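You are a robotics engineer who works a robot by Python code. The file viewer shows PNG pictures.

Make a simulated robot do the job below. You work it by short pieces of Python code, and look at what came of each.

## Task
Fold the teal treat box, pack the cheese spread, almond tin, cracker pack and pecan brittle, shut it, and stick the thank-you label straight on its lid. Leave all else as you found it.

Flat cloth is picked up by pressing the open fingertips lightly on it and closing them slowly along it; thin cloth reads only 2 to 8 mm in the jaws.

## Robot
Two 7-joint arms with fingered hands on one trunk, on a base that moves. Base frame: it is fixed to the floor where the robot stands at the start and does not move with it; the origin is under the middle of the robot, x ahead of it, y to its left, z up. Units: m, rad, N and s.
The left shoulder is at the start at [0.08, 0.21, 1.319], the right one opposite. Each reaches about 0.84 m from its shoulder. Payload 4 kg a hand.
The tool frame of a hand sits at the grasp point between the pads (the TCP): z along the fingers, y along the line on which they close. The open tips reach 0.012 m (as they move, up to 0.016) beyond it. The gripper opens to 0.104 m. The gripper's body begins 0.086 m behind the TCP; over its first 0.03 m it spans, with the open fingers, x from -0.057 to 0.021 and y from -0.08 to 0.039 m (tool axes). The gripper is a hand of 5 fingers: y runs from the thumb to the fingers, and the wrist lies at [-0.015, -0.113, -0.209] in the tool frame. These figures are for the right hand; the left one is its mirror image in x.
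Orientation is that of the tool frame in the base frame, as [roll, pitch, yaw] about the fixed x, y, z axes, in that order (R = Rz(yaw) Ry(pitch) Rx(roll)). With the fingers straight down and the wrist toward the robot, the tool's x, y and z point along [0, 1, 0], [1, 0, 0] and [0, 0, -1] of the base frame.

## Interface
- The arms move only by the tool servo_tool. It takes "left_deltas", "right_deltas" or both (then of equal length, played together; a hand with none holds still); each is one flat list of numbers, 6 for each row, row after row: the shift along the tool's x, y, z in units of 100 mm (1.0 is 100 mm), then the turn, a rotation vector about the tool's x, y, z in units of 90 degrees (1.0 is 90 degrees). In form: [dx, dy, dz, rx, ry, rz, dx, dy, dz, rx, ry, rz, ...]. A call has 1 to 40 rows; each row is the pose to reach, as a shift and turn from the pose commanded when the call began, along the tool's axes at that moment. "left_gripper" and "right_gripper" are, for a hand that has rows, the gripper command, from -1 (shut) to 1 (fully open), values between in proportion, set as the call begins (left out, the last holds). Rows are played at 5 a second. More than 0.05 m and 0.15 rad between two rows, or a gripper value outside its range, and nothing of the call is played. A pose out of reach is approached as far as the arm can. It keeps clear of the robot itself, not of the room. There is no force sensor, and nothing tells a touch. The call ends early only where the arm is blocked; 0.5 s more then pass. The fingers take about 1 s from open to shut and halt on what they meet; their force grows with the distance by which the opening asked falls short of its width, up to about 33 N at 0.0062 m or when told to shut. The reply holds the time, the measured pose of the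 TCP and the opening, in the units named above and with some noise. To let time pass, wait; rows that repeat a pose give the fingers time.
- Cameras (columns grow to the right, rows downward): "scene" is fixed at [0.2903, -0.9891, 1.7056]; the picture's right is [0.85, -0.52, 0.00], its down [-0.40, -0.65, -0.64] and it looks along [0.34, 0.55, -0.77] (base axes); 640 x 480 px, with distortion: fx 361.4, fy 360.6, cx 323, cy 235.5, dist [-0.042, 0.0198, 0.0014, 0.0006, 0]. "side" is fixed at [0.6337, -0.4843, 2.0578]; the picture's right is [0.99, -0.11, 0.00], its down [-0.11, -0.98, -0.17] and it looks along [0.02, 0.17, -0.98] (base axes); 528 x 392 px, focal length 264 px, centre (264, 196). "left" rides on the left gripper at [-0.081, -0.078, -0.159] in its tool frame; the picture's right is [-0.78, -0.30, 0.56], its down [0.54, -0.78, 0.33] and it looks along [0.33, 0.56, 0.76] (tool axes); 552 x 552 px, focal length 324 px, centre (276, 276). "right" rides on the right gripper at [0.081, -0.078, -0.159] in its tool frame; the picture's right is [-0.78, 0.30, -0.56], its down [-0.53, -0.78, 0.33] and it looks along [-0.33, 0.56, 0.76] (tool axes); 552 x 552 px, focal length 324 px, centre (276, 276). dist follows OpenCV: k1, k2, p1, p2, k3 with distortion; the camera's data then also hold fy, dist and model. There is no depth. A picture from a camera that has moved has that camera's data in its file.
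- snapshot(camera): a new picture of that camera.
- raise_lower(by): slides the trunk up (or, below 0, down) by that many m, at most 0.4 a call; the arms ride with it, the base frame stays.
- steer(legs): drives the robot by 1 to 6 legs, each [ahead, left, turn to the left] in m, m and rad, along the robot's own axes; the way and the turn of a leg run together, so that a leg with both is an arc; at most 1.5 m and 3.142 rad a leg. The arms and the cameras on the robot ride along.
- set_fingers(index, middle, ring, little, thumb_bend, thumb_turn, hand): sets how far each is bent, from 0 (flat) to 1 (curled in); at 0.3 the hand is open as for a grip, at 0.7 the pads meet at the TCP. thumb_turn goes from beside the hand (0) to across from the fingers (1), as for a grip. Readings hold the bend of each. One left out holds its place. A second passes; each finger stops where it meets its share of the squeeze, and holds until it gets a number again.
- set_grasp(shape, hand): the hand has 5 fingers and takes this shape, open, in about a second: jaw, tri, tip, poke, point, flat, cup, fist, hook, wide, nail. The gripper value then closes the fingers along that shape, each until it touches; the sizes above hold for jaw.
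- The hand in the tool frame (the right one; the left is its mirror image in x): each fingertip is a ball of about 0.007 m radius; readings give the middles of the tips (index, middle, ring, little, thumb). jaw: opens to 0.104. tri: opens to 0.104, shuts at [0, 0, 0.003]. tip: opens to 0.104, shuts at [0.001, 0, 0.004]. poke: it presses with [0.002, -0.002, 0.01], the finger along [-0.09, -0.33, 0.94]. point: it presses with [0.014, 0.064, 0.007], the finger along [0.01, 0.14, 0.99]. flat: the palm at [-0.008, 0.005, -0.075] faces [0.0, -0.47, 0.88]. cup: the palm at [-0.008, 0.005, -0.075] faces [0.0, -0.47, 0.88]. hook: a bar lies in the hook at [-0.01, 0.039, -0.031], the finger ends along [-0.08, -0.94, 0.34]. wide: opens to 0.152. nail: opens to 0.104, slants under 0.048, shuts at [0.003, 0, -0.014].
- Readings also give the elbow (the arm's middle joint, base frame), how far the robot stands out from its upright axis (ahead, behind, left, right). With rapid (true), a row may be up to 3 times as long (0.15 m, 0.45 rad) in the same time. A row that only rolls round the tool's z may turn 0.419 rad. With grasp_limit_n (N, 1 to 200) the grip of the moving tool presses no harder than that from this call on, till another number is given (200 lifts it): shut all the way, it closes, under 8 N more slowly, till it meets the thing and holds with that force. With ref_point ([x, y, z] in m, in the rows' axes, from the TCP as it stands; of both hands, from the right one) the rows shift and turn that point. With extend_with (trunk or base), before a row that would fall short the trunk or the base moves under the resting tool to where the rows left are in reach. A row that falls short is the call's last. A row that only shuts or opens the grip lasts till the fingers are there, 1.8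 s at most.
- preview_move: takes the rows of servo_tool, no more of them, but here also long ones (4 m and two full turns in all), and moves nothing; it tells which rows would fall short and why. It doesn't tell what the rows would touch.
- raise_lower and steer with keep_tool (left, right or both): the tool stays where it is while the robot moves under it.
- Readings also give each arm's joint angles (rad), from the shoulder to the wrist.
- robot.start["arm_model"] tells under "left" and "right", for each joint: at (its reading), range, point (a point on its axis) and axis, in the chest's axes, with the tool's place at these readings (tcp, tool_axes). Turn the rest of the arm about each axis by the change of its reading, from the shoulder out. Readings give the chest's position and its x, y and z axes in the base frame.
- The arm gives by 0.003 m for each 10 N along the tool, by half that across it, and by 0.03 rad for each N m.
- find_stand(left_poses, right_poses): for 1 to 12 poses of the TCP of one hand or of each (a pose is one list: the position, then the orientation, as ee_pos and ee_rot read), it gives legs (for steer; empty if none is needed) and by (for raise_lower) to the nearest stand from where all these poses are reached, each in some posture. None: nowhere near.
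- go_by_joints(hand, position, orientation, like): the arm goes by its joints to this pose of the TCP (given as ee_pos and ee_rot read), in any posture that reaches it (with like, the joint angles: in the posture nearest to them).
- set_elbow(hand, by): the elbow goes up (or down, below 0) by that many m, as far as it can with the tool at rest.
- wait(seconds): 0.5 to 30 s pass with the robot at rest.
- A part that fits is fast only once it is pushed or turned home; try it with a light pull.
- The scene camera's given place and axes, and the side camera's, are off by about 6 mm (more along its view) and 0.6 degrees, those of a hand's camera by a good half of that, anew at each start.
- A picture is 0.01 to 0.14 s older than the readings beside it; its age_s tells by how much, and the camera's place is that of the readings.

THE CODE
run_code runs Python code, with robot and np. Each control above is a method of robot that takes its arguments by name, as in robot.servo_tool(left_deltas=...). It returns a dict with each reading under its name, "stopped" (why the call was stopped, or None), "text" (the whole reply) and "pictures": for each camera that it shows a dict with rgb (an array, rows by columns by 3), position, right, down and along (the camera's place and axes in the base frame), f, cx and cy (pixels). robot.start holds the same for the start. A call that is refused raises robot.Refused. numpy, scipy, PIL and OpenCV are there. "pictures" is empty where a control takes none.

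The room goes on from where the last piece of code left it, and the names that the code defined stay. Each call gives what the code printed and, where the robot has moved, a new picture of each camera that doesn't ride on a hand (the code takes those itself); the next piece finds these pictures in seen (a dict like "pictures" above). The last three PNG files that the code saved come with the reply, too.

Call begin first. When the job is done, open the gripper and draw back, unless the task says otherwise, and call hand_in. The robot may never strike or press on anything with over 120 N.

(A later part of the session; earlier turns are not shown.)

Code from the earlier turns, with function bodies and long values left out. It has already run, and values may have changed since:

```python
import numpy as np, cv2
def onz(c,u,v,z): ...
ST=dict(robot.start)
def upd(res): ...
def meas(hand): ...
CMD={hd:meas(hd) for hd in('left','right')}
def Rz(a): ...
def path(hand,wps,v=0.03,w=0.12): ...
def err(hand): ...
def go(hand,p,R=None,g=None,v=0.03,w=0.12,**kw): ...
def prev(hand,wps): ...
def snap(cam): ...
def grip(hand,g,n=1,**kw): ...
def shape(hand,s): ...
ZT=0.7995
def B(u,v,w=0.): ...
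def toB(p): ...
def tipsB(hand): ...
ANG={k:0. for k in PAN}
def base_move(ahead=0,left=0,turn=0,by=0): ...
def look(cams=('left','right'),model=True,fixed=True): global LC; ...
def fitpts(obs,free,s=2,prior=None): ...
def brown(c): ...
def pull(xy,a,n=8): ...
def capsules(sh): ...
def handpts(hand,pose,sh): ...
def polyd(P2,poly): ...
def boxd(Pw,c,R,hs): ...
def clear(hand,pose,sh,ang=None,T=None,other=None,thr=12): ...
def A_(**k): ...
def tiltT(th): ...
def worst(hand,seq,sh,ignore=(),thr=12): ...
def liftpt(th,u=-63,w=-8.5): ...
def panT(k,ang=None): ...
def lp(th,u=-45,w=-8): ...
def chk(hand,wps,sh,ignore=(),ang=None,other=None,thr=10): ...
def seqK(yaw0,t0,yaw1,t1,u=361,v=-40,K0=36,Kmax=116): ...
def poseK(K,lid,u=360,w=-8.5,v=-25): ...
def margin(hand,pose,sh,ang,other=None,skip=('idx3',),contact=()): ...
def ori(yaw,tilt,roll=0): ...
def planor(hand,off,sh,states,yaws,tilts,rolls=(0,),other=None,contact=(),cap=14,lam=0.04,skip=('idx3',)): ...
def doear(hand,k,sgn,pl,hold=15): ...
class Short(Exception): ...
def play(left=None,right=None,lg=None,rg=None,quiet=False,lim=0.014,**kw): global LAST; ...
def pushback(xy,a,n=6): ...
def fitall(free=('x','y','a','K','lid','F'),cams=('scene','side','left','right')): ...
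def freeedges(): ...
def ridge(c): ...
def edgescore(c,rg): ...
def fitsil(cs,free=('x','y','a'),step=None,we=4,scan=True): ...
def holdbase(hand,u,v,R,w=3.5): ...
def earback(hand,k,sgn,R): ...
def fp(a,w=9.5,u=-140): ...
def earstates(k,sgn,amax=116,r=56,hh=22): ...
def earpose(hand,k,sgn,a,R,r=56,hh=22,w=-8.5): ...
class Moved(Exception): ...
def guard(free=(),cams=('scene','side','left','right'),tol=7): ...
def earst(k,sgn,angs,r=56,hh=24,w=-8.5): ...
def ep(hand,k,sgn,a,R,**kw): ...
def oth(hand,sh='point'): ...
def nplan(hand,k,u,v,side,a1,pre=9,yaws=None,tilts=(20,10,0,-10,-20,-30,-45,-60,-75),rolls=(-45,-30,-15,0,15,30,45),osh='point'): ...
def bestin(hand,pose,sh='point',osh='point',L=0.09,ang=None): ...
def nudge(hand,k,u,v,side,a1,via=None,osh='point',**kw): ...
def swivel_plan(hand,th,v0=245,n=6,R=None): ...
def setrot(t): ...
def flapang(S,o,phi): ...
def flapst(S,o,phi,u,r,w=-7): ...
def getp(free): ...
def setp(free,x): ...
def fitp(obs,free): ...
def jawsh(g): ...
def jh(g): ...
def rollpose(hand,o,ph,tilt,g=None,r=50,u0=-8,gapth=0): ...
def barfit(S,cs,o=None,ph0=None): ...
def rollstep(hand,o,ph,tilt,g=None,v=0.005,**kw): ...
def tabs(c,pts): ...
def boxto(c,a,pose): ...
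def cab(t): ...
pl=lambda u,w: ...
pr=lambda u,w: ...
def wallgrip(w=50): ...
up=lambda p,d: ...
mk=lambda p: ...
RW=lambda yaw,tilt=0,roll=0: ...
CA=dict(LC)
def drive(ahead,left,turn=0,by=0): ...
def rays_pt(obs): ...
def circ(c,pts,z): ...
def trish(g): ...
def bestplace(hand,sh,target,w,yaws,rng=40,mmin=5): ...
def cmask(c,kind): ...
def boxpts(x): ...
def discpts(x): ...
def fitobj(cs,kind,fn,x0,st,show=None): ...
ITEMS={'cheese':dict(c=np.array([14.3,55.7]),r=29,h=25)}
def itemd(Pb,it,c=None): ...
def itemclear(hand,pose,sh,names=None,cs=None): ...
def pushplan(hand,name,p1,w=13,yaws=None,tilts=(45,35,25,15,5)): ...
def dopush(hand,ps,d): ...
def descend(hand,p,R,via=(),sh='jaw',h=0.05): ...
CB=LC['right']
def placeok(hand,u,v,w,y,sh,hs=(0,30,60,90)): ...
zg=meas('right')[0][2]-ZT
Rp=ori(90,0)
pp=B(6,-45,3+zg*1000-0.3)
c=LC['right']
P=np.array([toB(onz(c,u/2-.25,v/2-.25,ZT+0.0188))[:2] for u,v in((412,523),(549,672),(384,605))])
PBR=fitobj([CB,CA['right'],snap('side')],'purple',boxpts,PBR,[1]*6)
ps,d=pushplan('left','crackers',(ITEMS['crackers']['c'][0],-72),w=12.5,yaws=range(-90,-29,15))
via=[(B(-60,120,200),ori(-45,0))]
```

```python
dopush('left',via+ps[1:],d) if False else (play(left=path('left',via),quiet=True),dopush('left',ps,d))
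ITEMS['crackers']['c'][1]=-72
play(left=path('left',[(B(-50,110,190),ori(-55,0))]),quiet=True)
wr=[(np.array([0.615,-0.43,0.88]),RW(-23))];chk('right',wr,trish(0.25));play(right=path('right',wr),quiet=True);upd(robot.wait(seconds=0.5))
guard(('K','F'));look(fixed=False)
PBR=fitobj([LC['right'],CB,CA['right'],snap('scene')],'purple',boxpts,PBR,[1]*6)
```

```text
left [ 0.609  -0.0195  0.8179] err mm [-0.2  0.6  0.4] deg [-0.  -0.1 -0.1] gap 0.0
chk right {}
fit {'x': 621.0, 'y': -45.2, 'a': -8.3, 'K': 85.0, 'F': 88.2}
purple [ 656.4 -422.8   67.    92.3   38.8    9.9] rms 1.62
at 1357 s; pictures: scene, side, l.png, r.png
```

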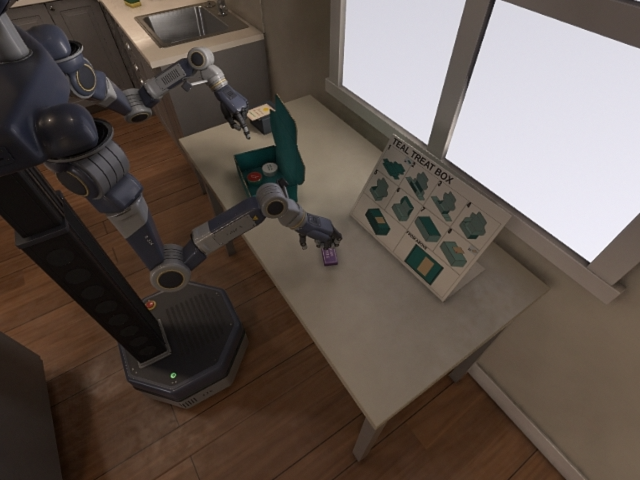

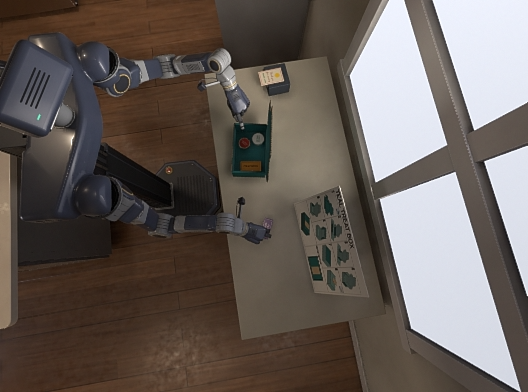

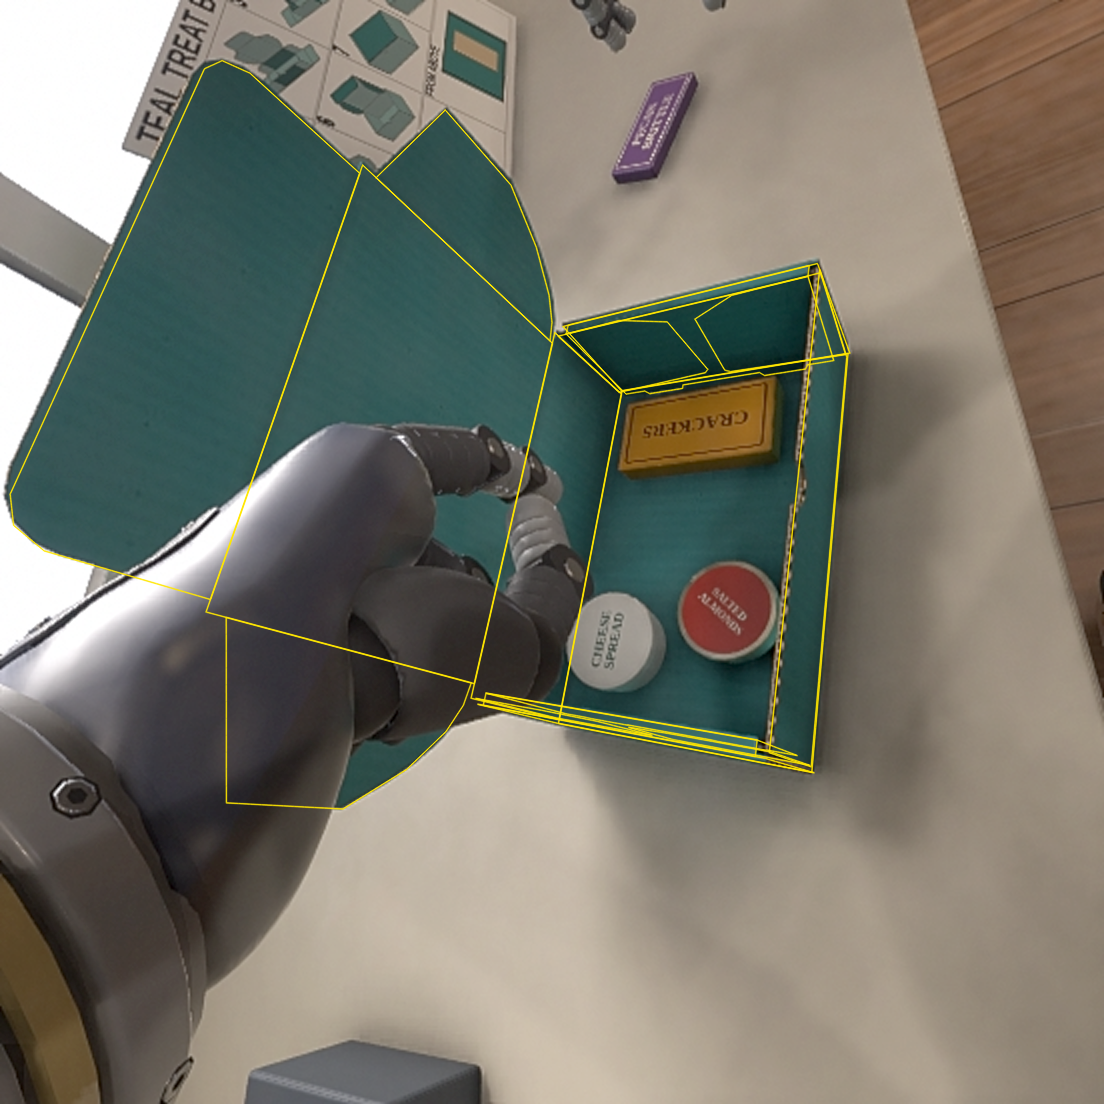

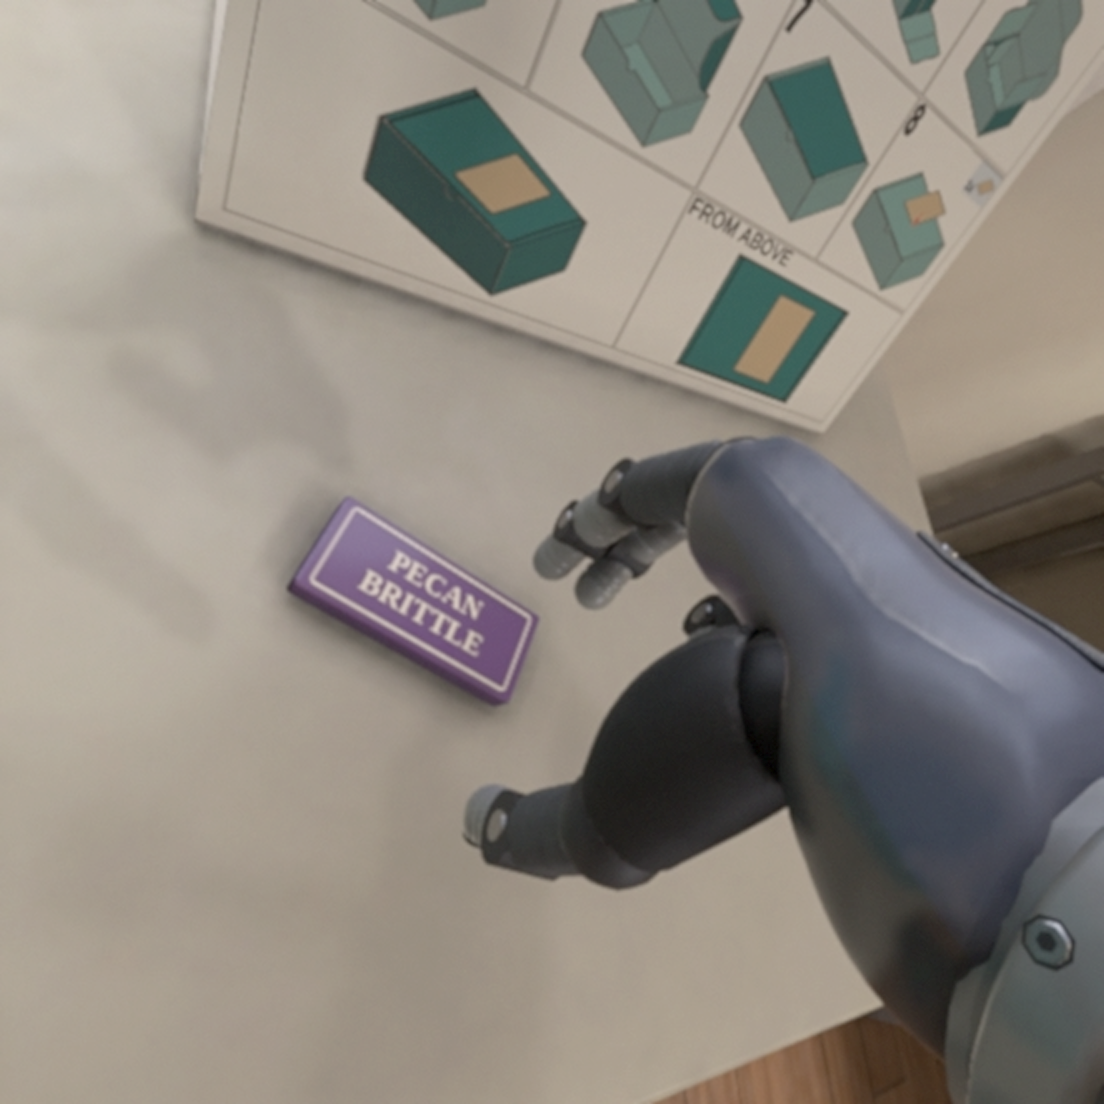

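```python
c=LC['left'];tb=lambda pts,h:np.array([toB(onz(c,u/2-.25,v/2-.25,ZT+0.003+h/1000))[:2] for u,v in pts])
P=tb(((625,402),(777,376),(775,454),(618,471)),16);print(P)
ITEMS['crackers'].update(c=P.mean(0),a=np.degrees(np.arctan2(*((P[0]+P[3]-P[1]-P[2])[::-1]))))
for k,pts,h in(('tin',[(678,612),(729,562),(728,660),(692,576),(765,645),(693,647)],17),('cheese',[(612,592),(655,640),(608,690),(643,607),(641,675),(568,648)],24.5)):
    cc,rr=circ(c,pts,ZT+0.003+h/1000);ITEMS[k]['c']=toB(np.array([*cc,ZT]))[:2]
print(ITEMS)
for u,v,y in((14,-8,90),(14,-5,90),(18,-5,85),(18,-8,85),(20,-3,85)):
    me=dict(c=np.array([u,v]),L=92,W=39,h=12,a=y-90);pts=np.array([[*(np.array([u,v])+Rz(y-90)[:2,:2]@[i,j]),5] for i in np.linspace(-46,46,20) for j in(-19.5,19.5)])
    print(u,v,y,placeok('right',u,v,15,y,trish(-0.08)),{k:round(itemd(pts,ITEMS[k]).min()) for k in ITEMS})
pb=np.array([PBR[0]/1000,PBR[1]/1000,ZT+0.0118]);descend('right',pb,RW(PBR[2]-90),sh=trish(0.25),h=0.03)
grip('right',-1,7,grasp_limit_n=10);print(ST['right_finger_gap'],np.round(np.array(ST['right_fingertips'])*1000),err('right'));zg=meas('right')[0][2]-ZT;print(zg)
play(right=path('right',[(CMD['right'][0]+[0,0,0.03],None)],v=0.008));upd(robot.wait(seconds=0.5));look(('right',),fixed=False,model=False)
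```

```text
[[  61.1581  -98.3171]
 [ -41.8385 -100.1152]
 [ -46.0315  -48.3355]
 [  56.449   -45.826 ]]
{'cheese': {'c': array([35.0462, 68.8327]), 'r': 29, 'h': 25}, 'tin': {'c': array([-29.8076,  44.2289]), 'r': 27.5, 'h': 18}, 'crackers': {'c': array([  7.4343, -73.1485]), 'L': 97, 'W': 47, 'h': 16, 'a': np.float64(1.200966745704886)}}
14 -8 90 (1.6, 'crackersth3') {'cheese': 28, 'tin': 5, 'crackers': 21}
14 -5 90 (1.2, 'cheesemid2') {'cheese': 25, 'tin': 2, 'crackers': 24}
18 -5 85 (0.8, 'cheesemid2') {'cheese': 27, 'tin': -1, 'crackers': 21}
18 -8 85 (1.7, 'crackersth3') {'cheese': 30, 'tin': 2, 'crackers': 18}
20 -3 85 (-1.4, 'cheesemid2') {'cheese': 24, 'tin': -3, 'crackers': 23}
chk right {}
every row is in reach
right fingertips at the last pose, as now bent (base frame): [[0.697, -0.43, 0.808], [0.689, -0.447, 0.808], [0.641, -0.443, 0.867], [0.635, -0.453, 0.874], [0.62, -0.408, 0.809]]
off [ 1.8 -3.2  0.9]
0.0344 [[  8.  24.   4.]
 [ -9.  23.   4.]
 [-25.  -5. -65.]
 [-37.  -6. -70.]
 [ -0. -28.   3.]] (array([ 0.0012, -0.0012,  0.0008]), array([0.0884, 0.0617, 0.1064]))
0.012700000000000045
right [ 0.6566 -0.4243  0.8445] err mm [-0.4  0.5  3.1] deg [0.1 0.1 0.1] gap 0.0345
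at 1367 s; pictures: scene, side, r.png
```

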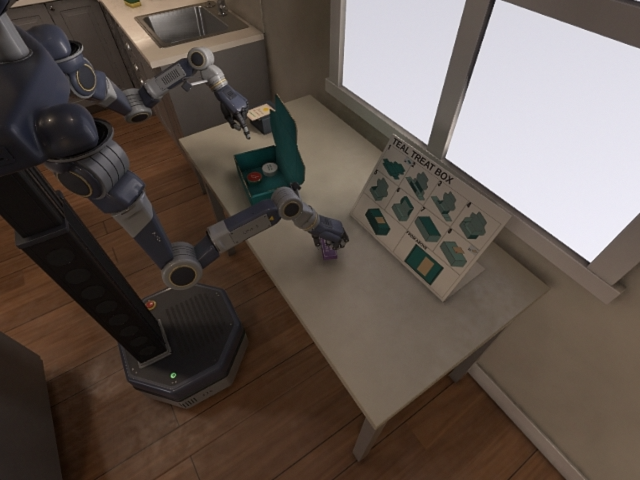

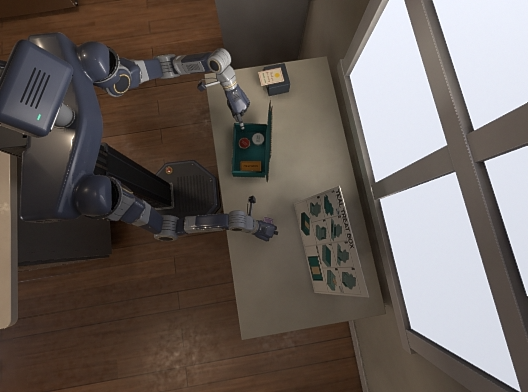

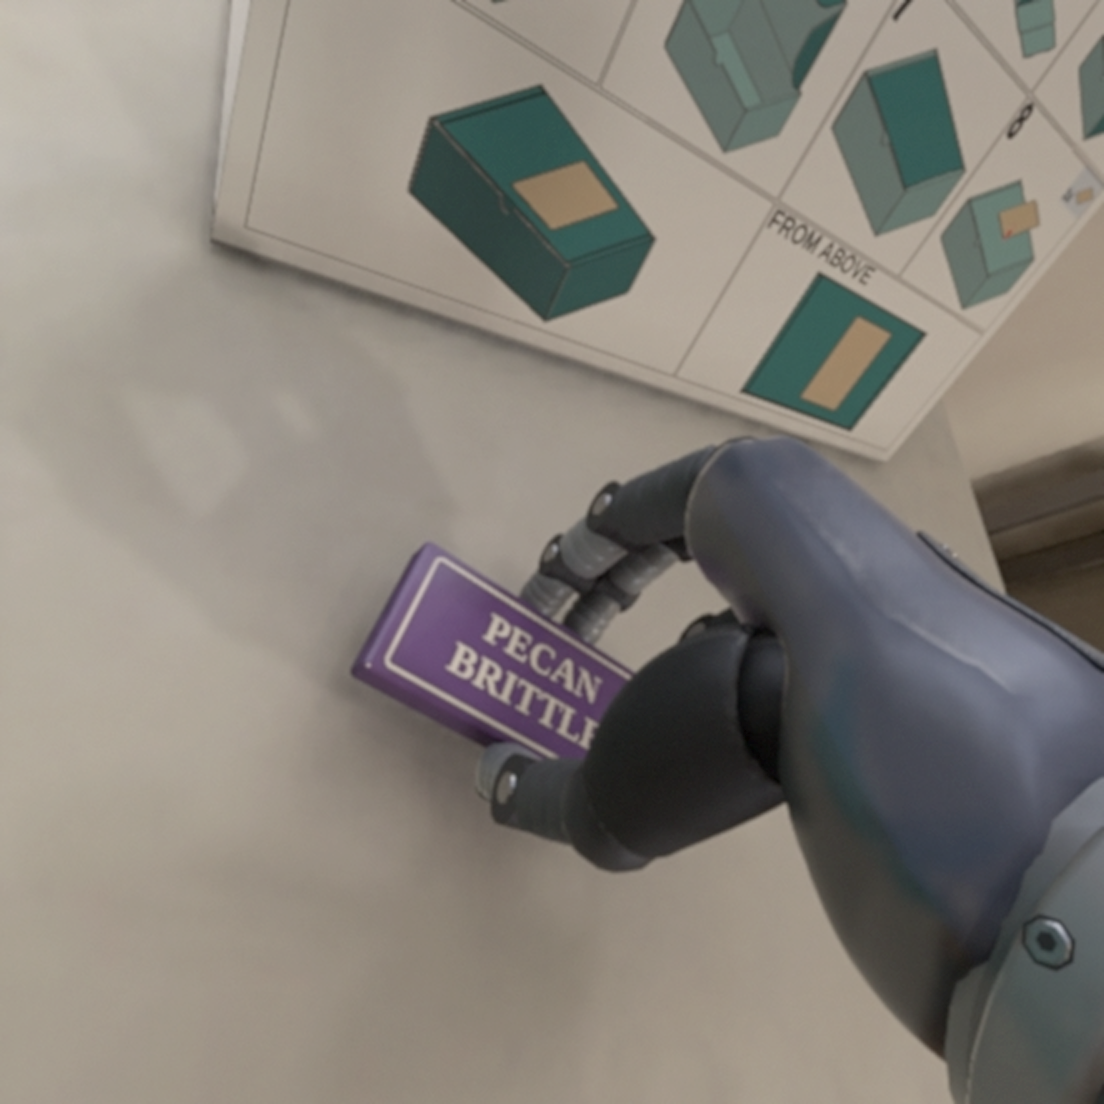

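```python
for u,v in((14,-6),(13,-5),(15,-6.5)): print(u,v,placeok('right',u,v,15.5,90,trish(-0.15)),itemclear('right',(B(u,v,15.5),ori(90,0)),trish(-0.15)))
wl=[(B(-90,200,200),ori(-30,0))];play(left=path('left',wl),quiet=True)
play(right=path('right',[(np.array([0.58,-0.38,0.97]),RW(15))],v=0.02),quiet=True)
Rp=ori(90,0);pp=B(14,-6,3+zg*1000-0.3)
descend('right',pp,Rp,via=[(B(-40,-130,170),ori(80,0))],sh=trish(-0.2),h=0.09);look(('right',),fixed=False,model=False)
```

```text
14 -6 (3.6, 'cheesemid2') {'cheese': (3.6, 'mid2'), 'tin': (4.6, 'idx2'), 'crackers': (5.4, 'th3')}
13 -5 (2.9, 'cheesemid2') {'cheese': (2.9, 'mid2'), 'tin': (3.3, 'idx2'), 'crackers': (6.4, 'th3')}
15 -6.5 (3.8, 'cheesemid2') {'cheese': (3.8, 'mid2'), 'tin': (5.7, 'idx2'), 'crackers': (4.9, 'th3')}
chk right {}
every row is in reach
right fingertips at the last pose, as now bent (base frame): [[0.629, -0.028, 0.812], [0.647, -0.031, 0.812], [0.659, -0.062, 0.881], [0.67, -0.064, 0.887], [0.631, -0.081, 0.813]]
off [ 0.8 -0.1 -0.4]
at 1380 s; pictures: scene, side, r.png
```

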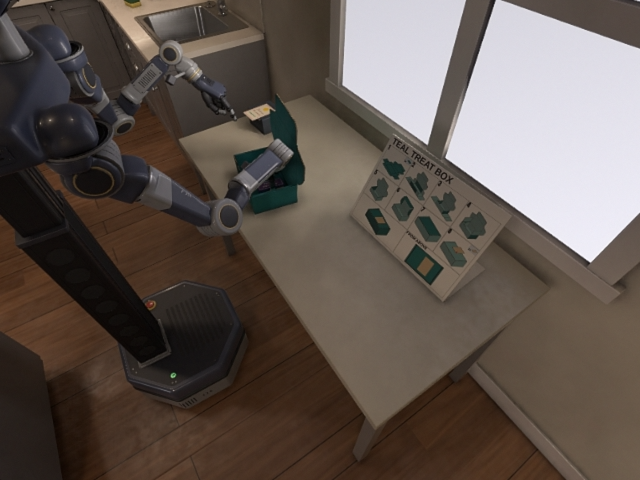

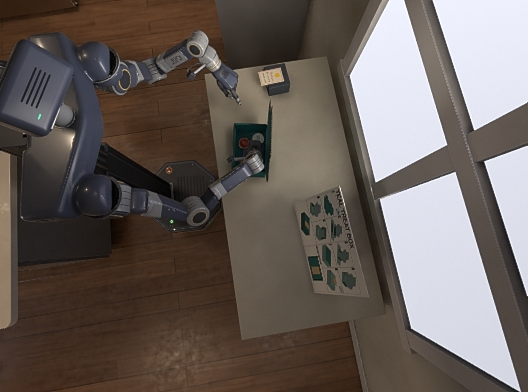

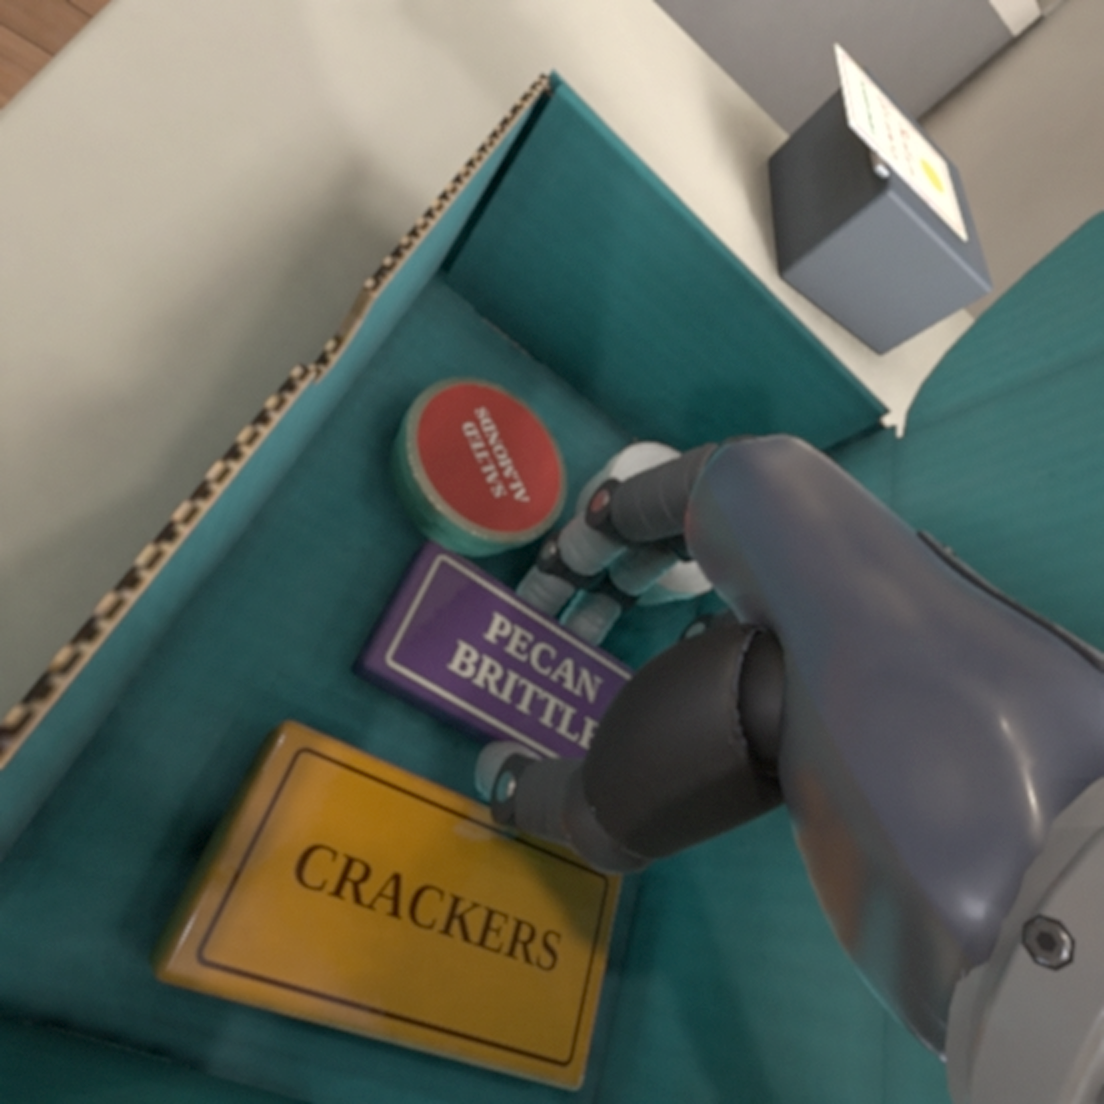

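```python
import inspect
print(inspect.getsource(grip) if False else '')
print(CMD['right'] if 'right' in CMD else CMD)
print(toB(meas('right')[0]) if callable(meas) else '')
```

```text
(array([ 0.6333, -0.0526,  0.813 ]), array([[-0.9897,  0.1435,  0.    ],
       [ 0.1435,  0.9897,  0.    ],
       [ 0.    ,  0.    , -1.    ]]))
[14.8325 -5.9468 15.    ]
at 1380 s; pictures: none, as the robot has not moved
```

```python
r=grip('right',-0.15,4)
print(tipsB('right'))
go('right',[(B(14,-6,50),ori(90,0))],v=0.03)
go('right',[(B(0,-6,125),ori(90,0))],v=0.08)
go('right',[(B(-30,-130,160),ori(80,0))],v=0.15)
ITEMS['brittle']=dict(c=[14,-8],L=92,W=39,h=12,a=0)
robot.wait(seconds=0.5)
look(['left','right','side'])
```

```text
[[  5.8  22.1  10.5]
 [ 23.   22.7  11.1]
 [ 39.4 -11.   79.7]
 [ 51.  -11.4  85.6]
 [ 15.2 -37.6  12.1]]
Traceback (most recent call last):
  File "code167", line 3, in <module>
    go('right',[(B(14,-6,50),ori(90,0))],v=0.03)
    ~~^^^^^^^^^^^^^^^^^^^^^^^^^^^^^^^^^^^^^^^^^^
  File "code3", line 55, in go
    return play(**{hand:path(hand,[(p,R)],v,w),hand[0]+'g':g},**kw)
                        ~~~~^^^^^^^^^^^^^^^^^^
  File "code3", line 28, in path
    b=(np.array(p,float),cur[1] if R is None else R)
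       ~~~~~~~~^^^^^^^^^
ValueError: setting an array element with a sequence. The requested array has an inhomogeneous shape after 3 dimensions. The detected shape was (1, 2, 3) + inhomogeneous part.
at 1381 s; pictures: scene, side
```

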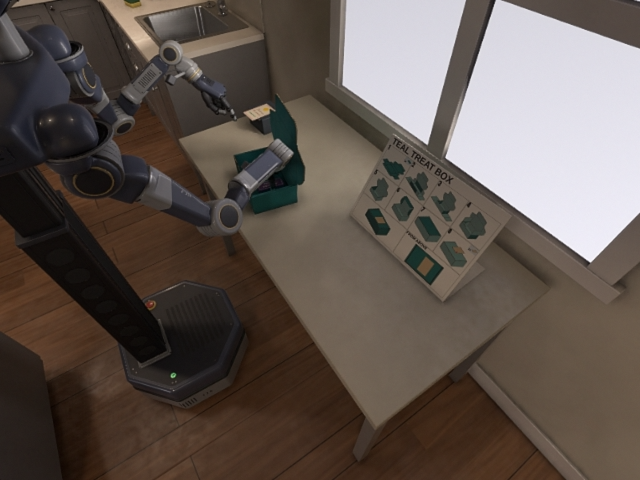

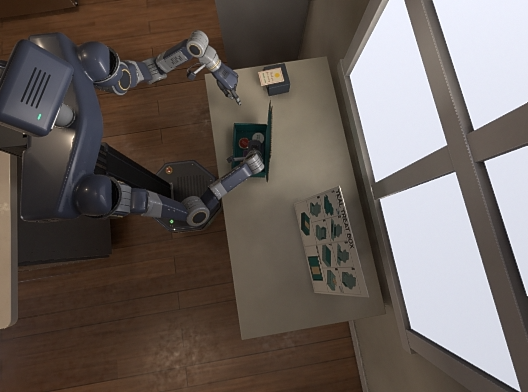

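```python
import inspect
go('right',B(14,-6,50),ori(90,0),v=0.008)
go('right',B(0,-6,125),ori(90,0),v=0.02)
go('right',B(-30,-130,160),ori(80,0),v=0.03)
ITEMS['brittle']=dict(c=[14,-8],L=92,W=39,h=12,a=0)
robot.wait(seconds=0.5)
look(['left','right','side'])
```

```text
right [ 0.6348 -0.052   0.8514] err mm [0.8 1.1 1.9] deg [ 0.1 -0.1 -0. ] gap 0.0433
right [ 0.6191 -0.0504  0.9252] err mm [-1.   0.7  0.7] deg [ 0.1 -0.1  0.1] gap 0.0433
right [ 0.5716 -0.1721  0.9622] err mm [-1.  -2.6  2.7] deg [ 0.2  0.1 -0. ] gap 0.0433
at 1386 s; pictures: scene, side, l.png, r.png, s.png
```

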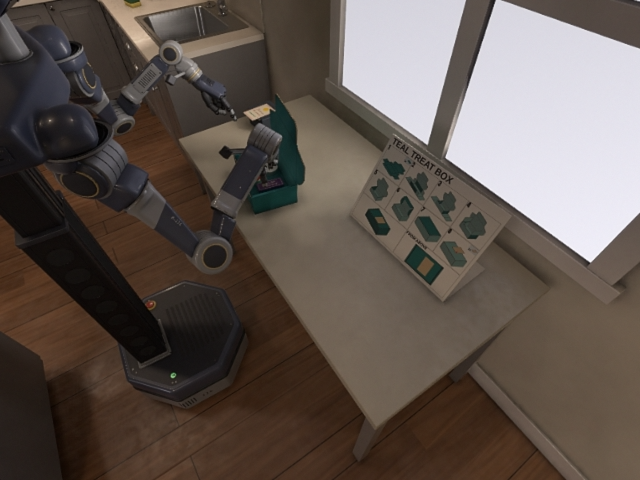

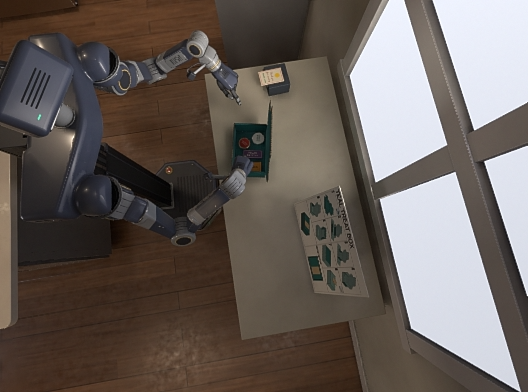

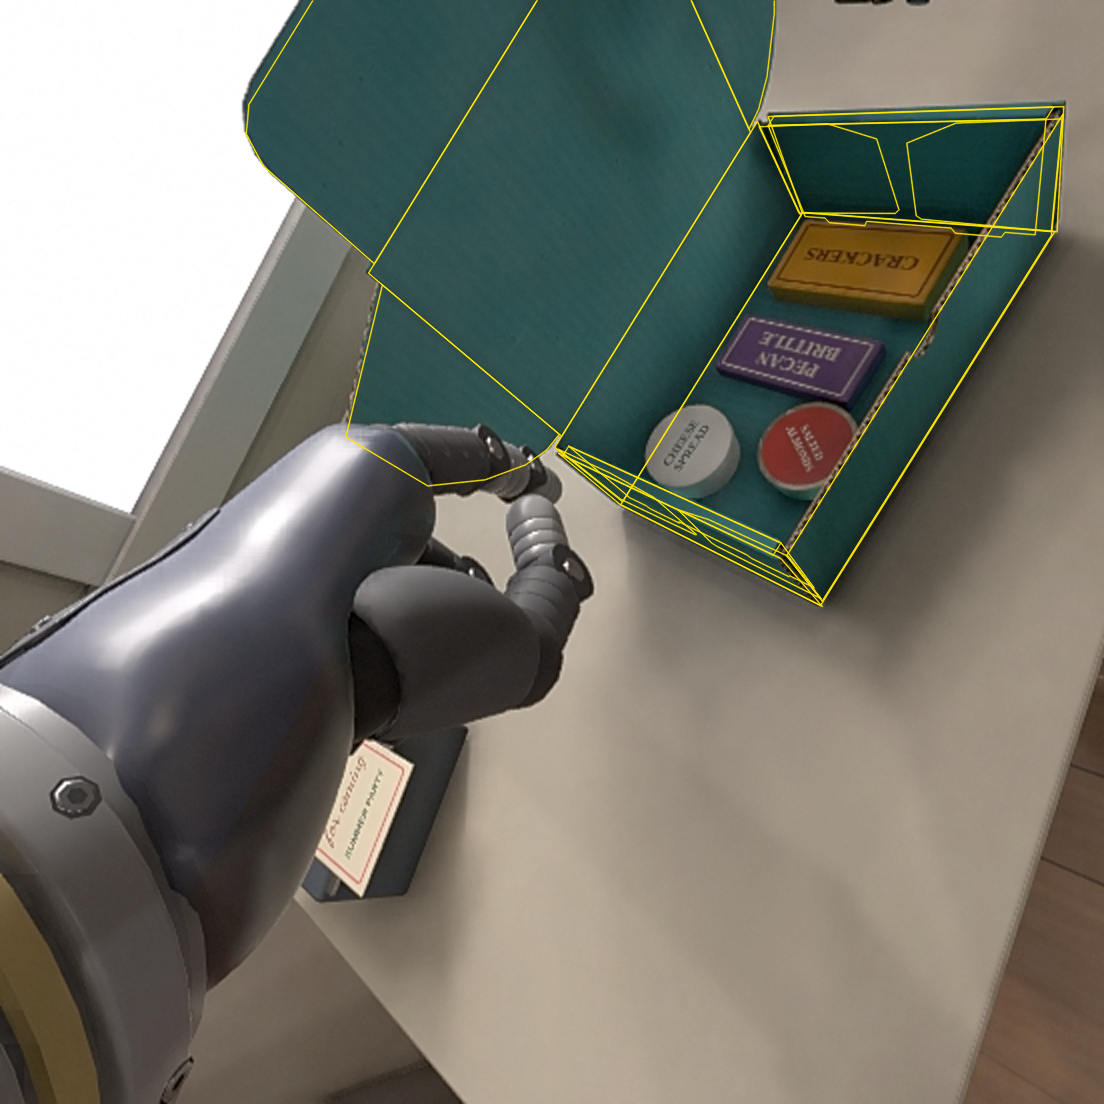

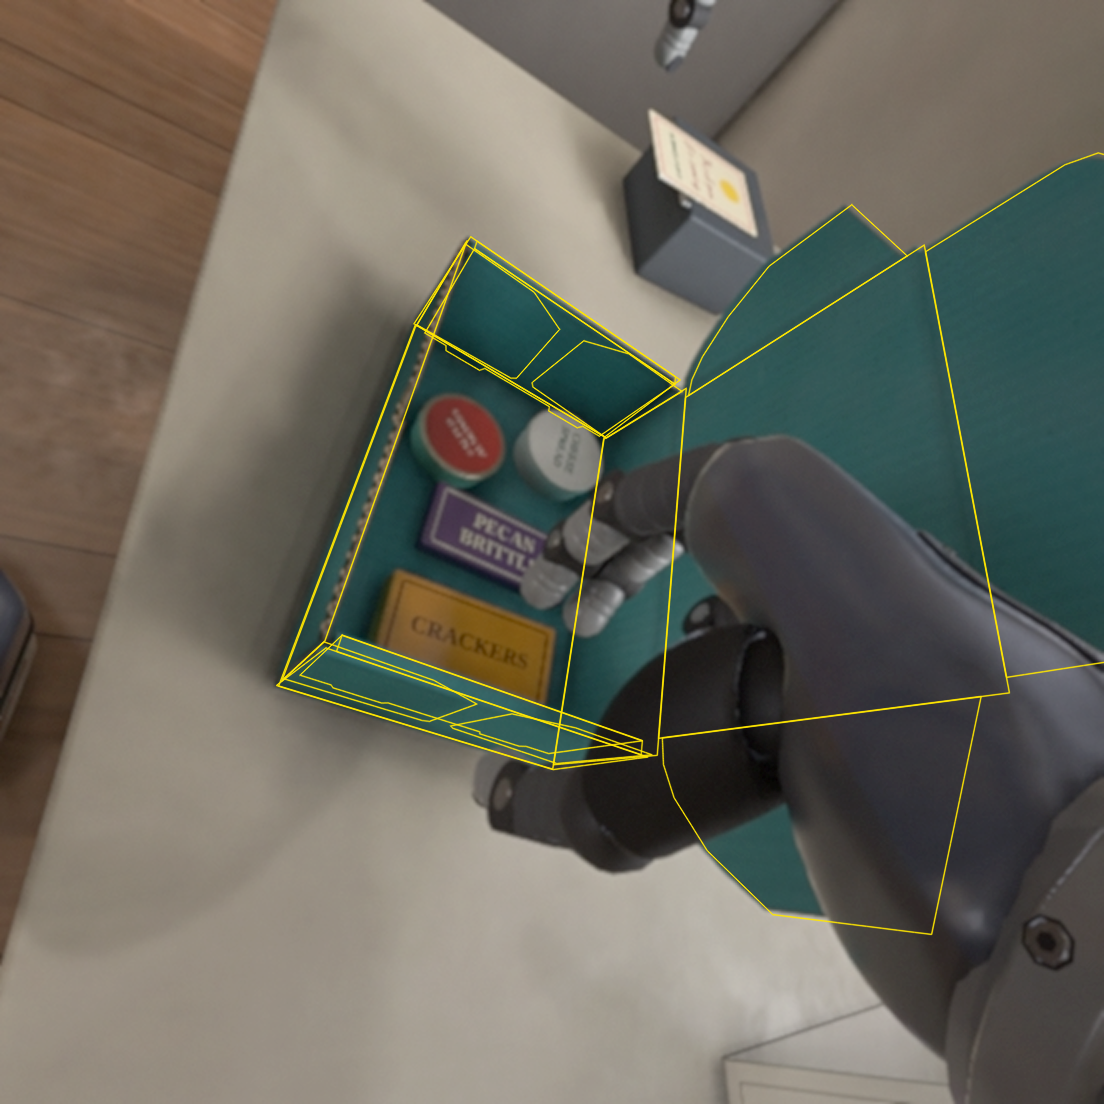

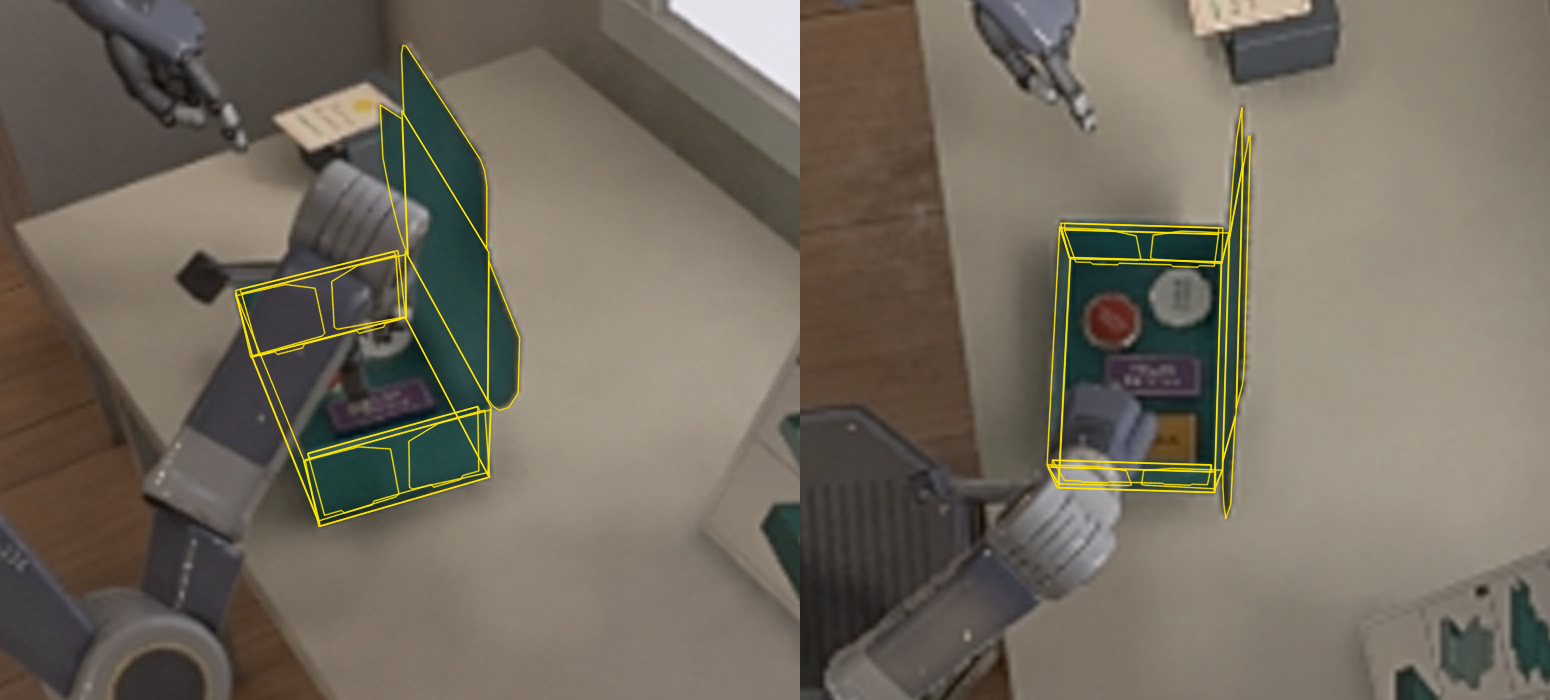

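```python
print(ST['chest position'],ST.get('base_pose'),[k for k in ST])
go('right',B(-110,-190,200),ori(45,0),v=0.025,w=0.1)
shape('right','point')
robot.servo_tool(right_deltas=[0]*6,grasp_limit_n=200)
robot.servo_tool(left_deltas=[0]*6,grasp_limit_n=200)
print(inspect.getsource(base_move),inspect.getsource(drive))
```

```text
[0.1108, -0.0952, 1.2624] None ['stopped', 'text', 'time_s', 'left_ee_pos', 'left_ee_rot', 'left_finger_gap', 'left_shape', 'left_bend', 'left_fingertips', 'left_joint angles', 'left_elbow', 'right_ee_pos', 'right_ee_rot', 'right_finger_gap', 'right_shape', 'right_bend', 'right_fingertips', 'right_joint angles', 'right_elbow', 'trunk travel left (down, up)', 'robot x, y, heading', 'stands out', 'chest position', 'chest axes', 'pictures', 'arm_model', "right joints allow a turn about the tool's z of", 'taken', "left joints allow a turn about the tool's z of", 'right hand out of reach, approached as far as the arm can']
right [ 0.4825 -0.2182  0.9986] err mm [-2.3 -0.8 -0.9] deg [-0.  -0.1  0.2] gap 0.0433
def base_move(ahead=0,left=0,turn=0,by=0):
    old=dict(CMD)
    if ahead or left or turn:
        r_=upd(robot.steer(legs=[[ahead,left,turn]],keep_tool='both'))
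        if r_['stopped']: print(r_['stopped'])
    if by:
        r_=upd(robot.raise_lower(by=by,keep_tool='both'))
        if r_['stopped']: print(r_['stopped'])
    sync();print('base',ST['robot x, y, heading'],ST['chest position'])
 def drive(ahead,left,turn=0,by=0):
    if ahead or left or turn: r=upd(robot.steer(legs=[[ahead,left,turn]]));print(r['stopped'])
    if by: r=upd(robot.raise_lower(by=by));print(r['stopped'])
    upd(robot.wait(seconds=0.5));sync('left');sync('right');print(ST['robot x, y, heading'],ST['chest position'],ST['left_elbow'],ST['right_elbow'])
at 1391 s; pictures: scene, side
```

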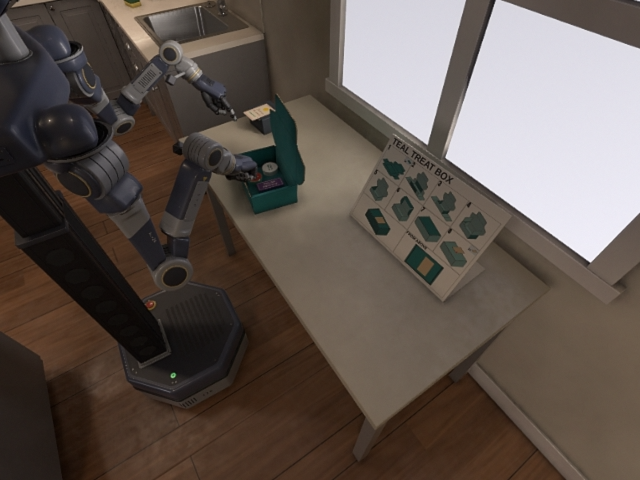

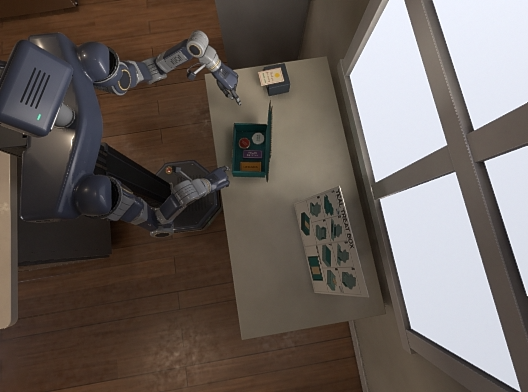

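```python
print(ST['robot x, y, heading'],ST['stands out'])
drive(0.04,0.115,-0.144)
print(toB(meas('left')[0]),toB(meas('right')[0]))
ANG['K']=86;ANG['lid']=0.5
fitall(('x','y','a','K','lid','WL','WR','tuck'))
look()
```

```text
[0.1066, -0.0925, 0.0] [0.508, 0.27, 0.457, 0.326]
None
[0.1515, 0.0142, -0.142] [0.1576, 0.015, 1.2617] [0.3392, 0.3809, 1.0281] [0.2376, -0.2718, 0.9708]
[-19.9386 255.4691 200.    ] [ -94.2015 -128.5613  199.1   ]
fit {'x': 620.5, 'y': -44.0, 'a': -8.4, 'K': 86.0, 'lid': 0.5, 'WL': 1.5, 'WR': 0.9, 'tuck': 1.4}
at 1393 s; pictures: scene, side, l.png, r.png, s.png
```

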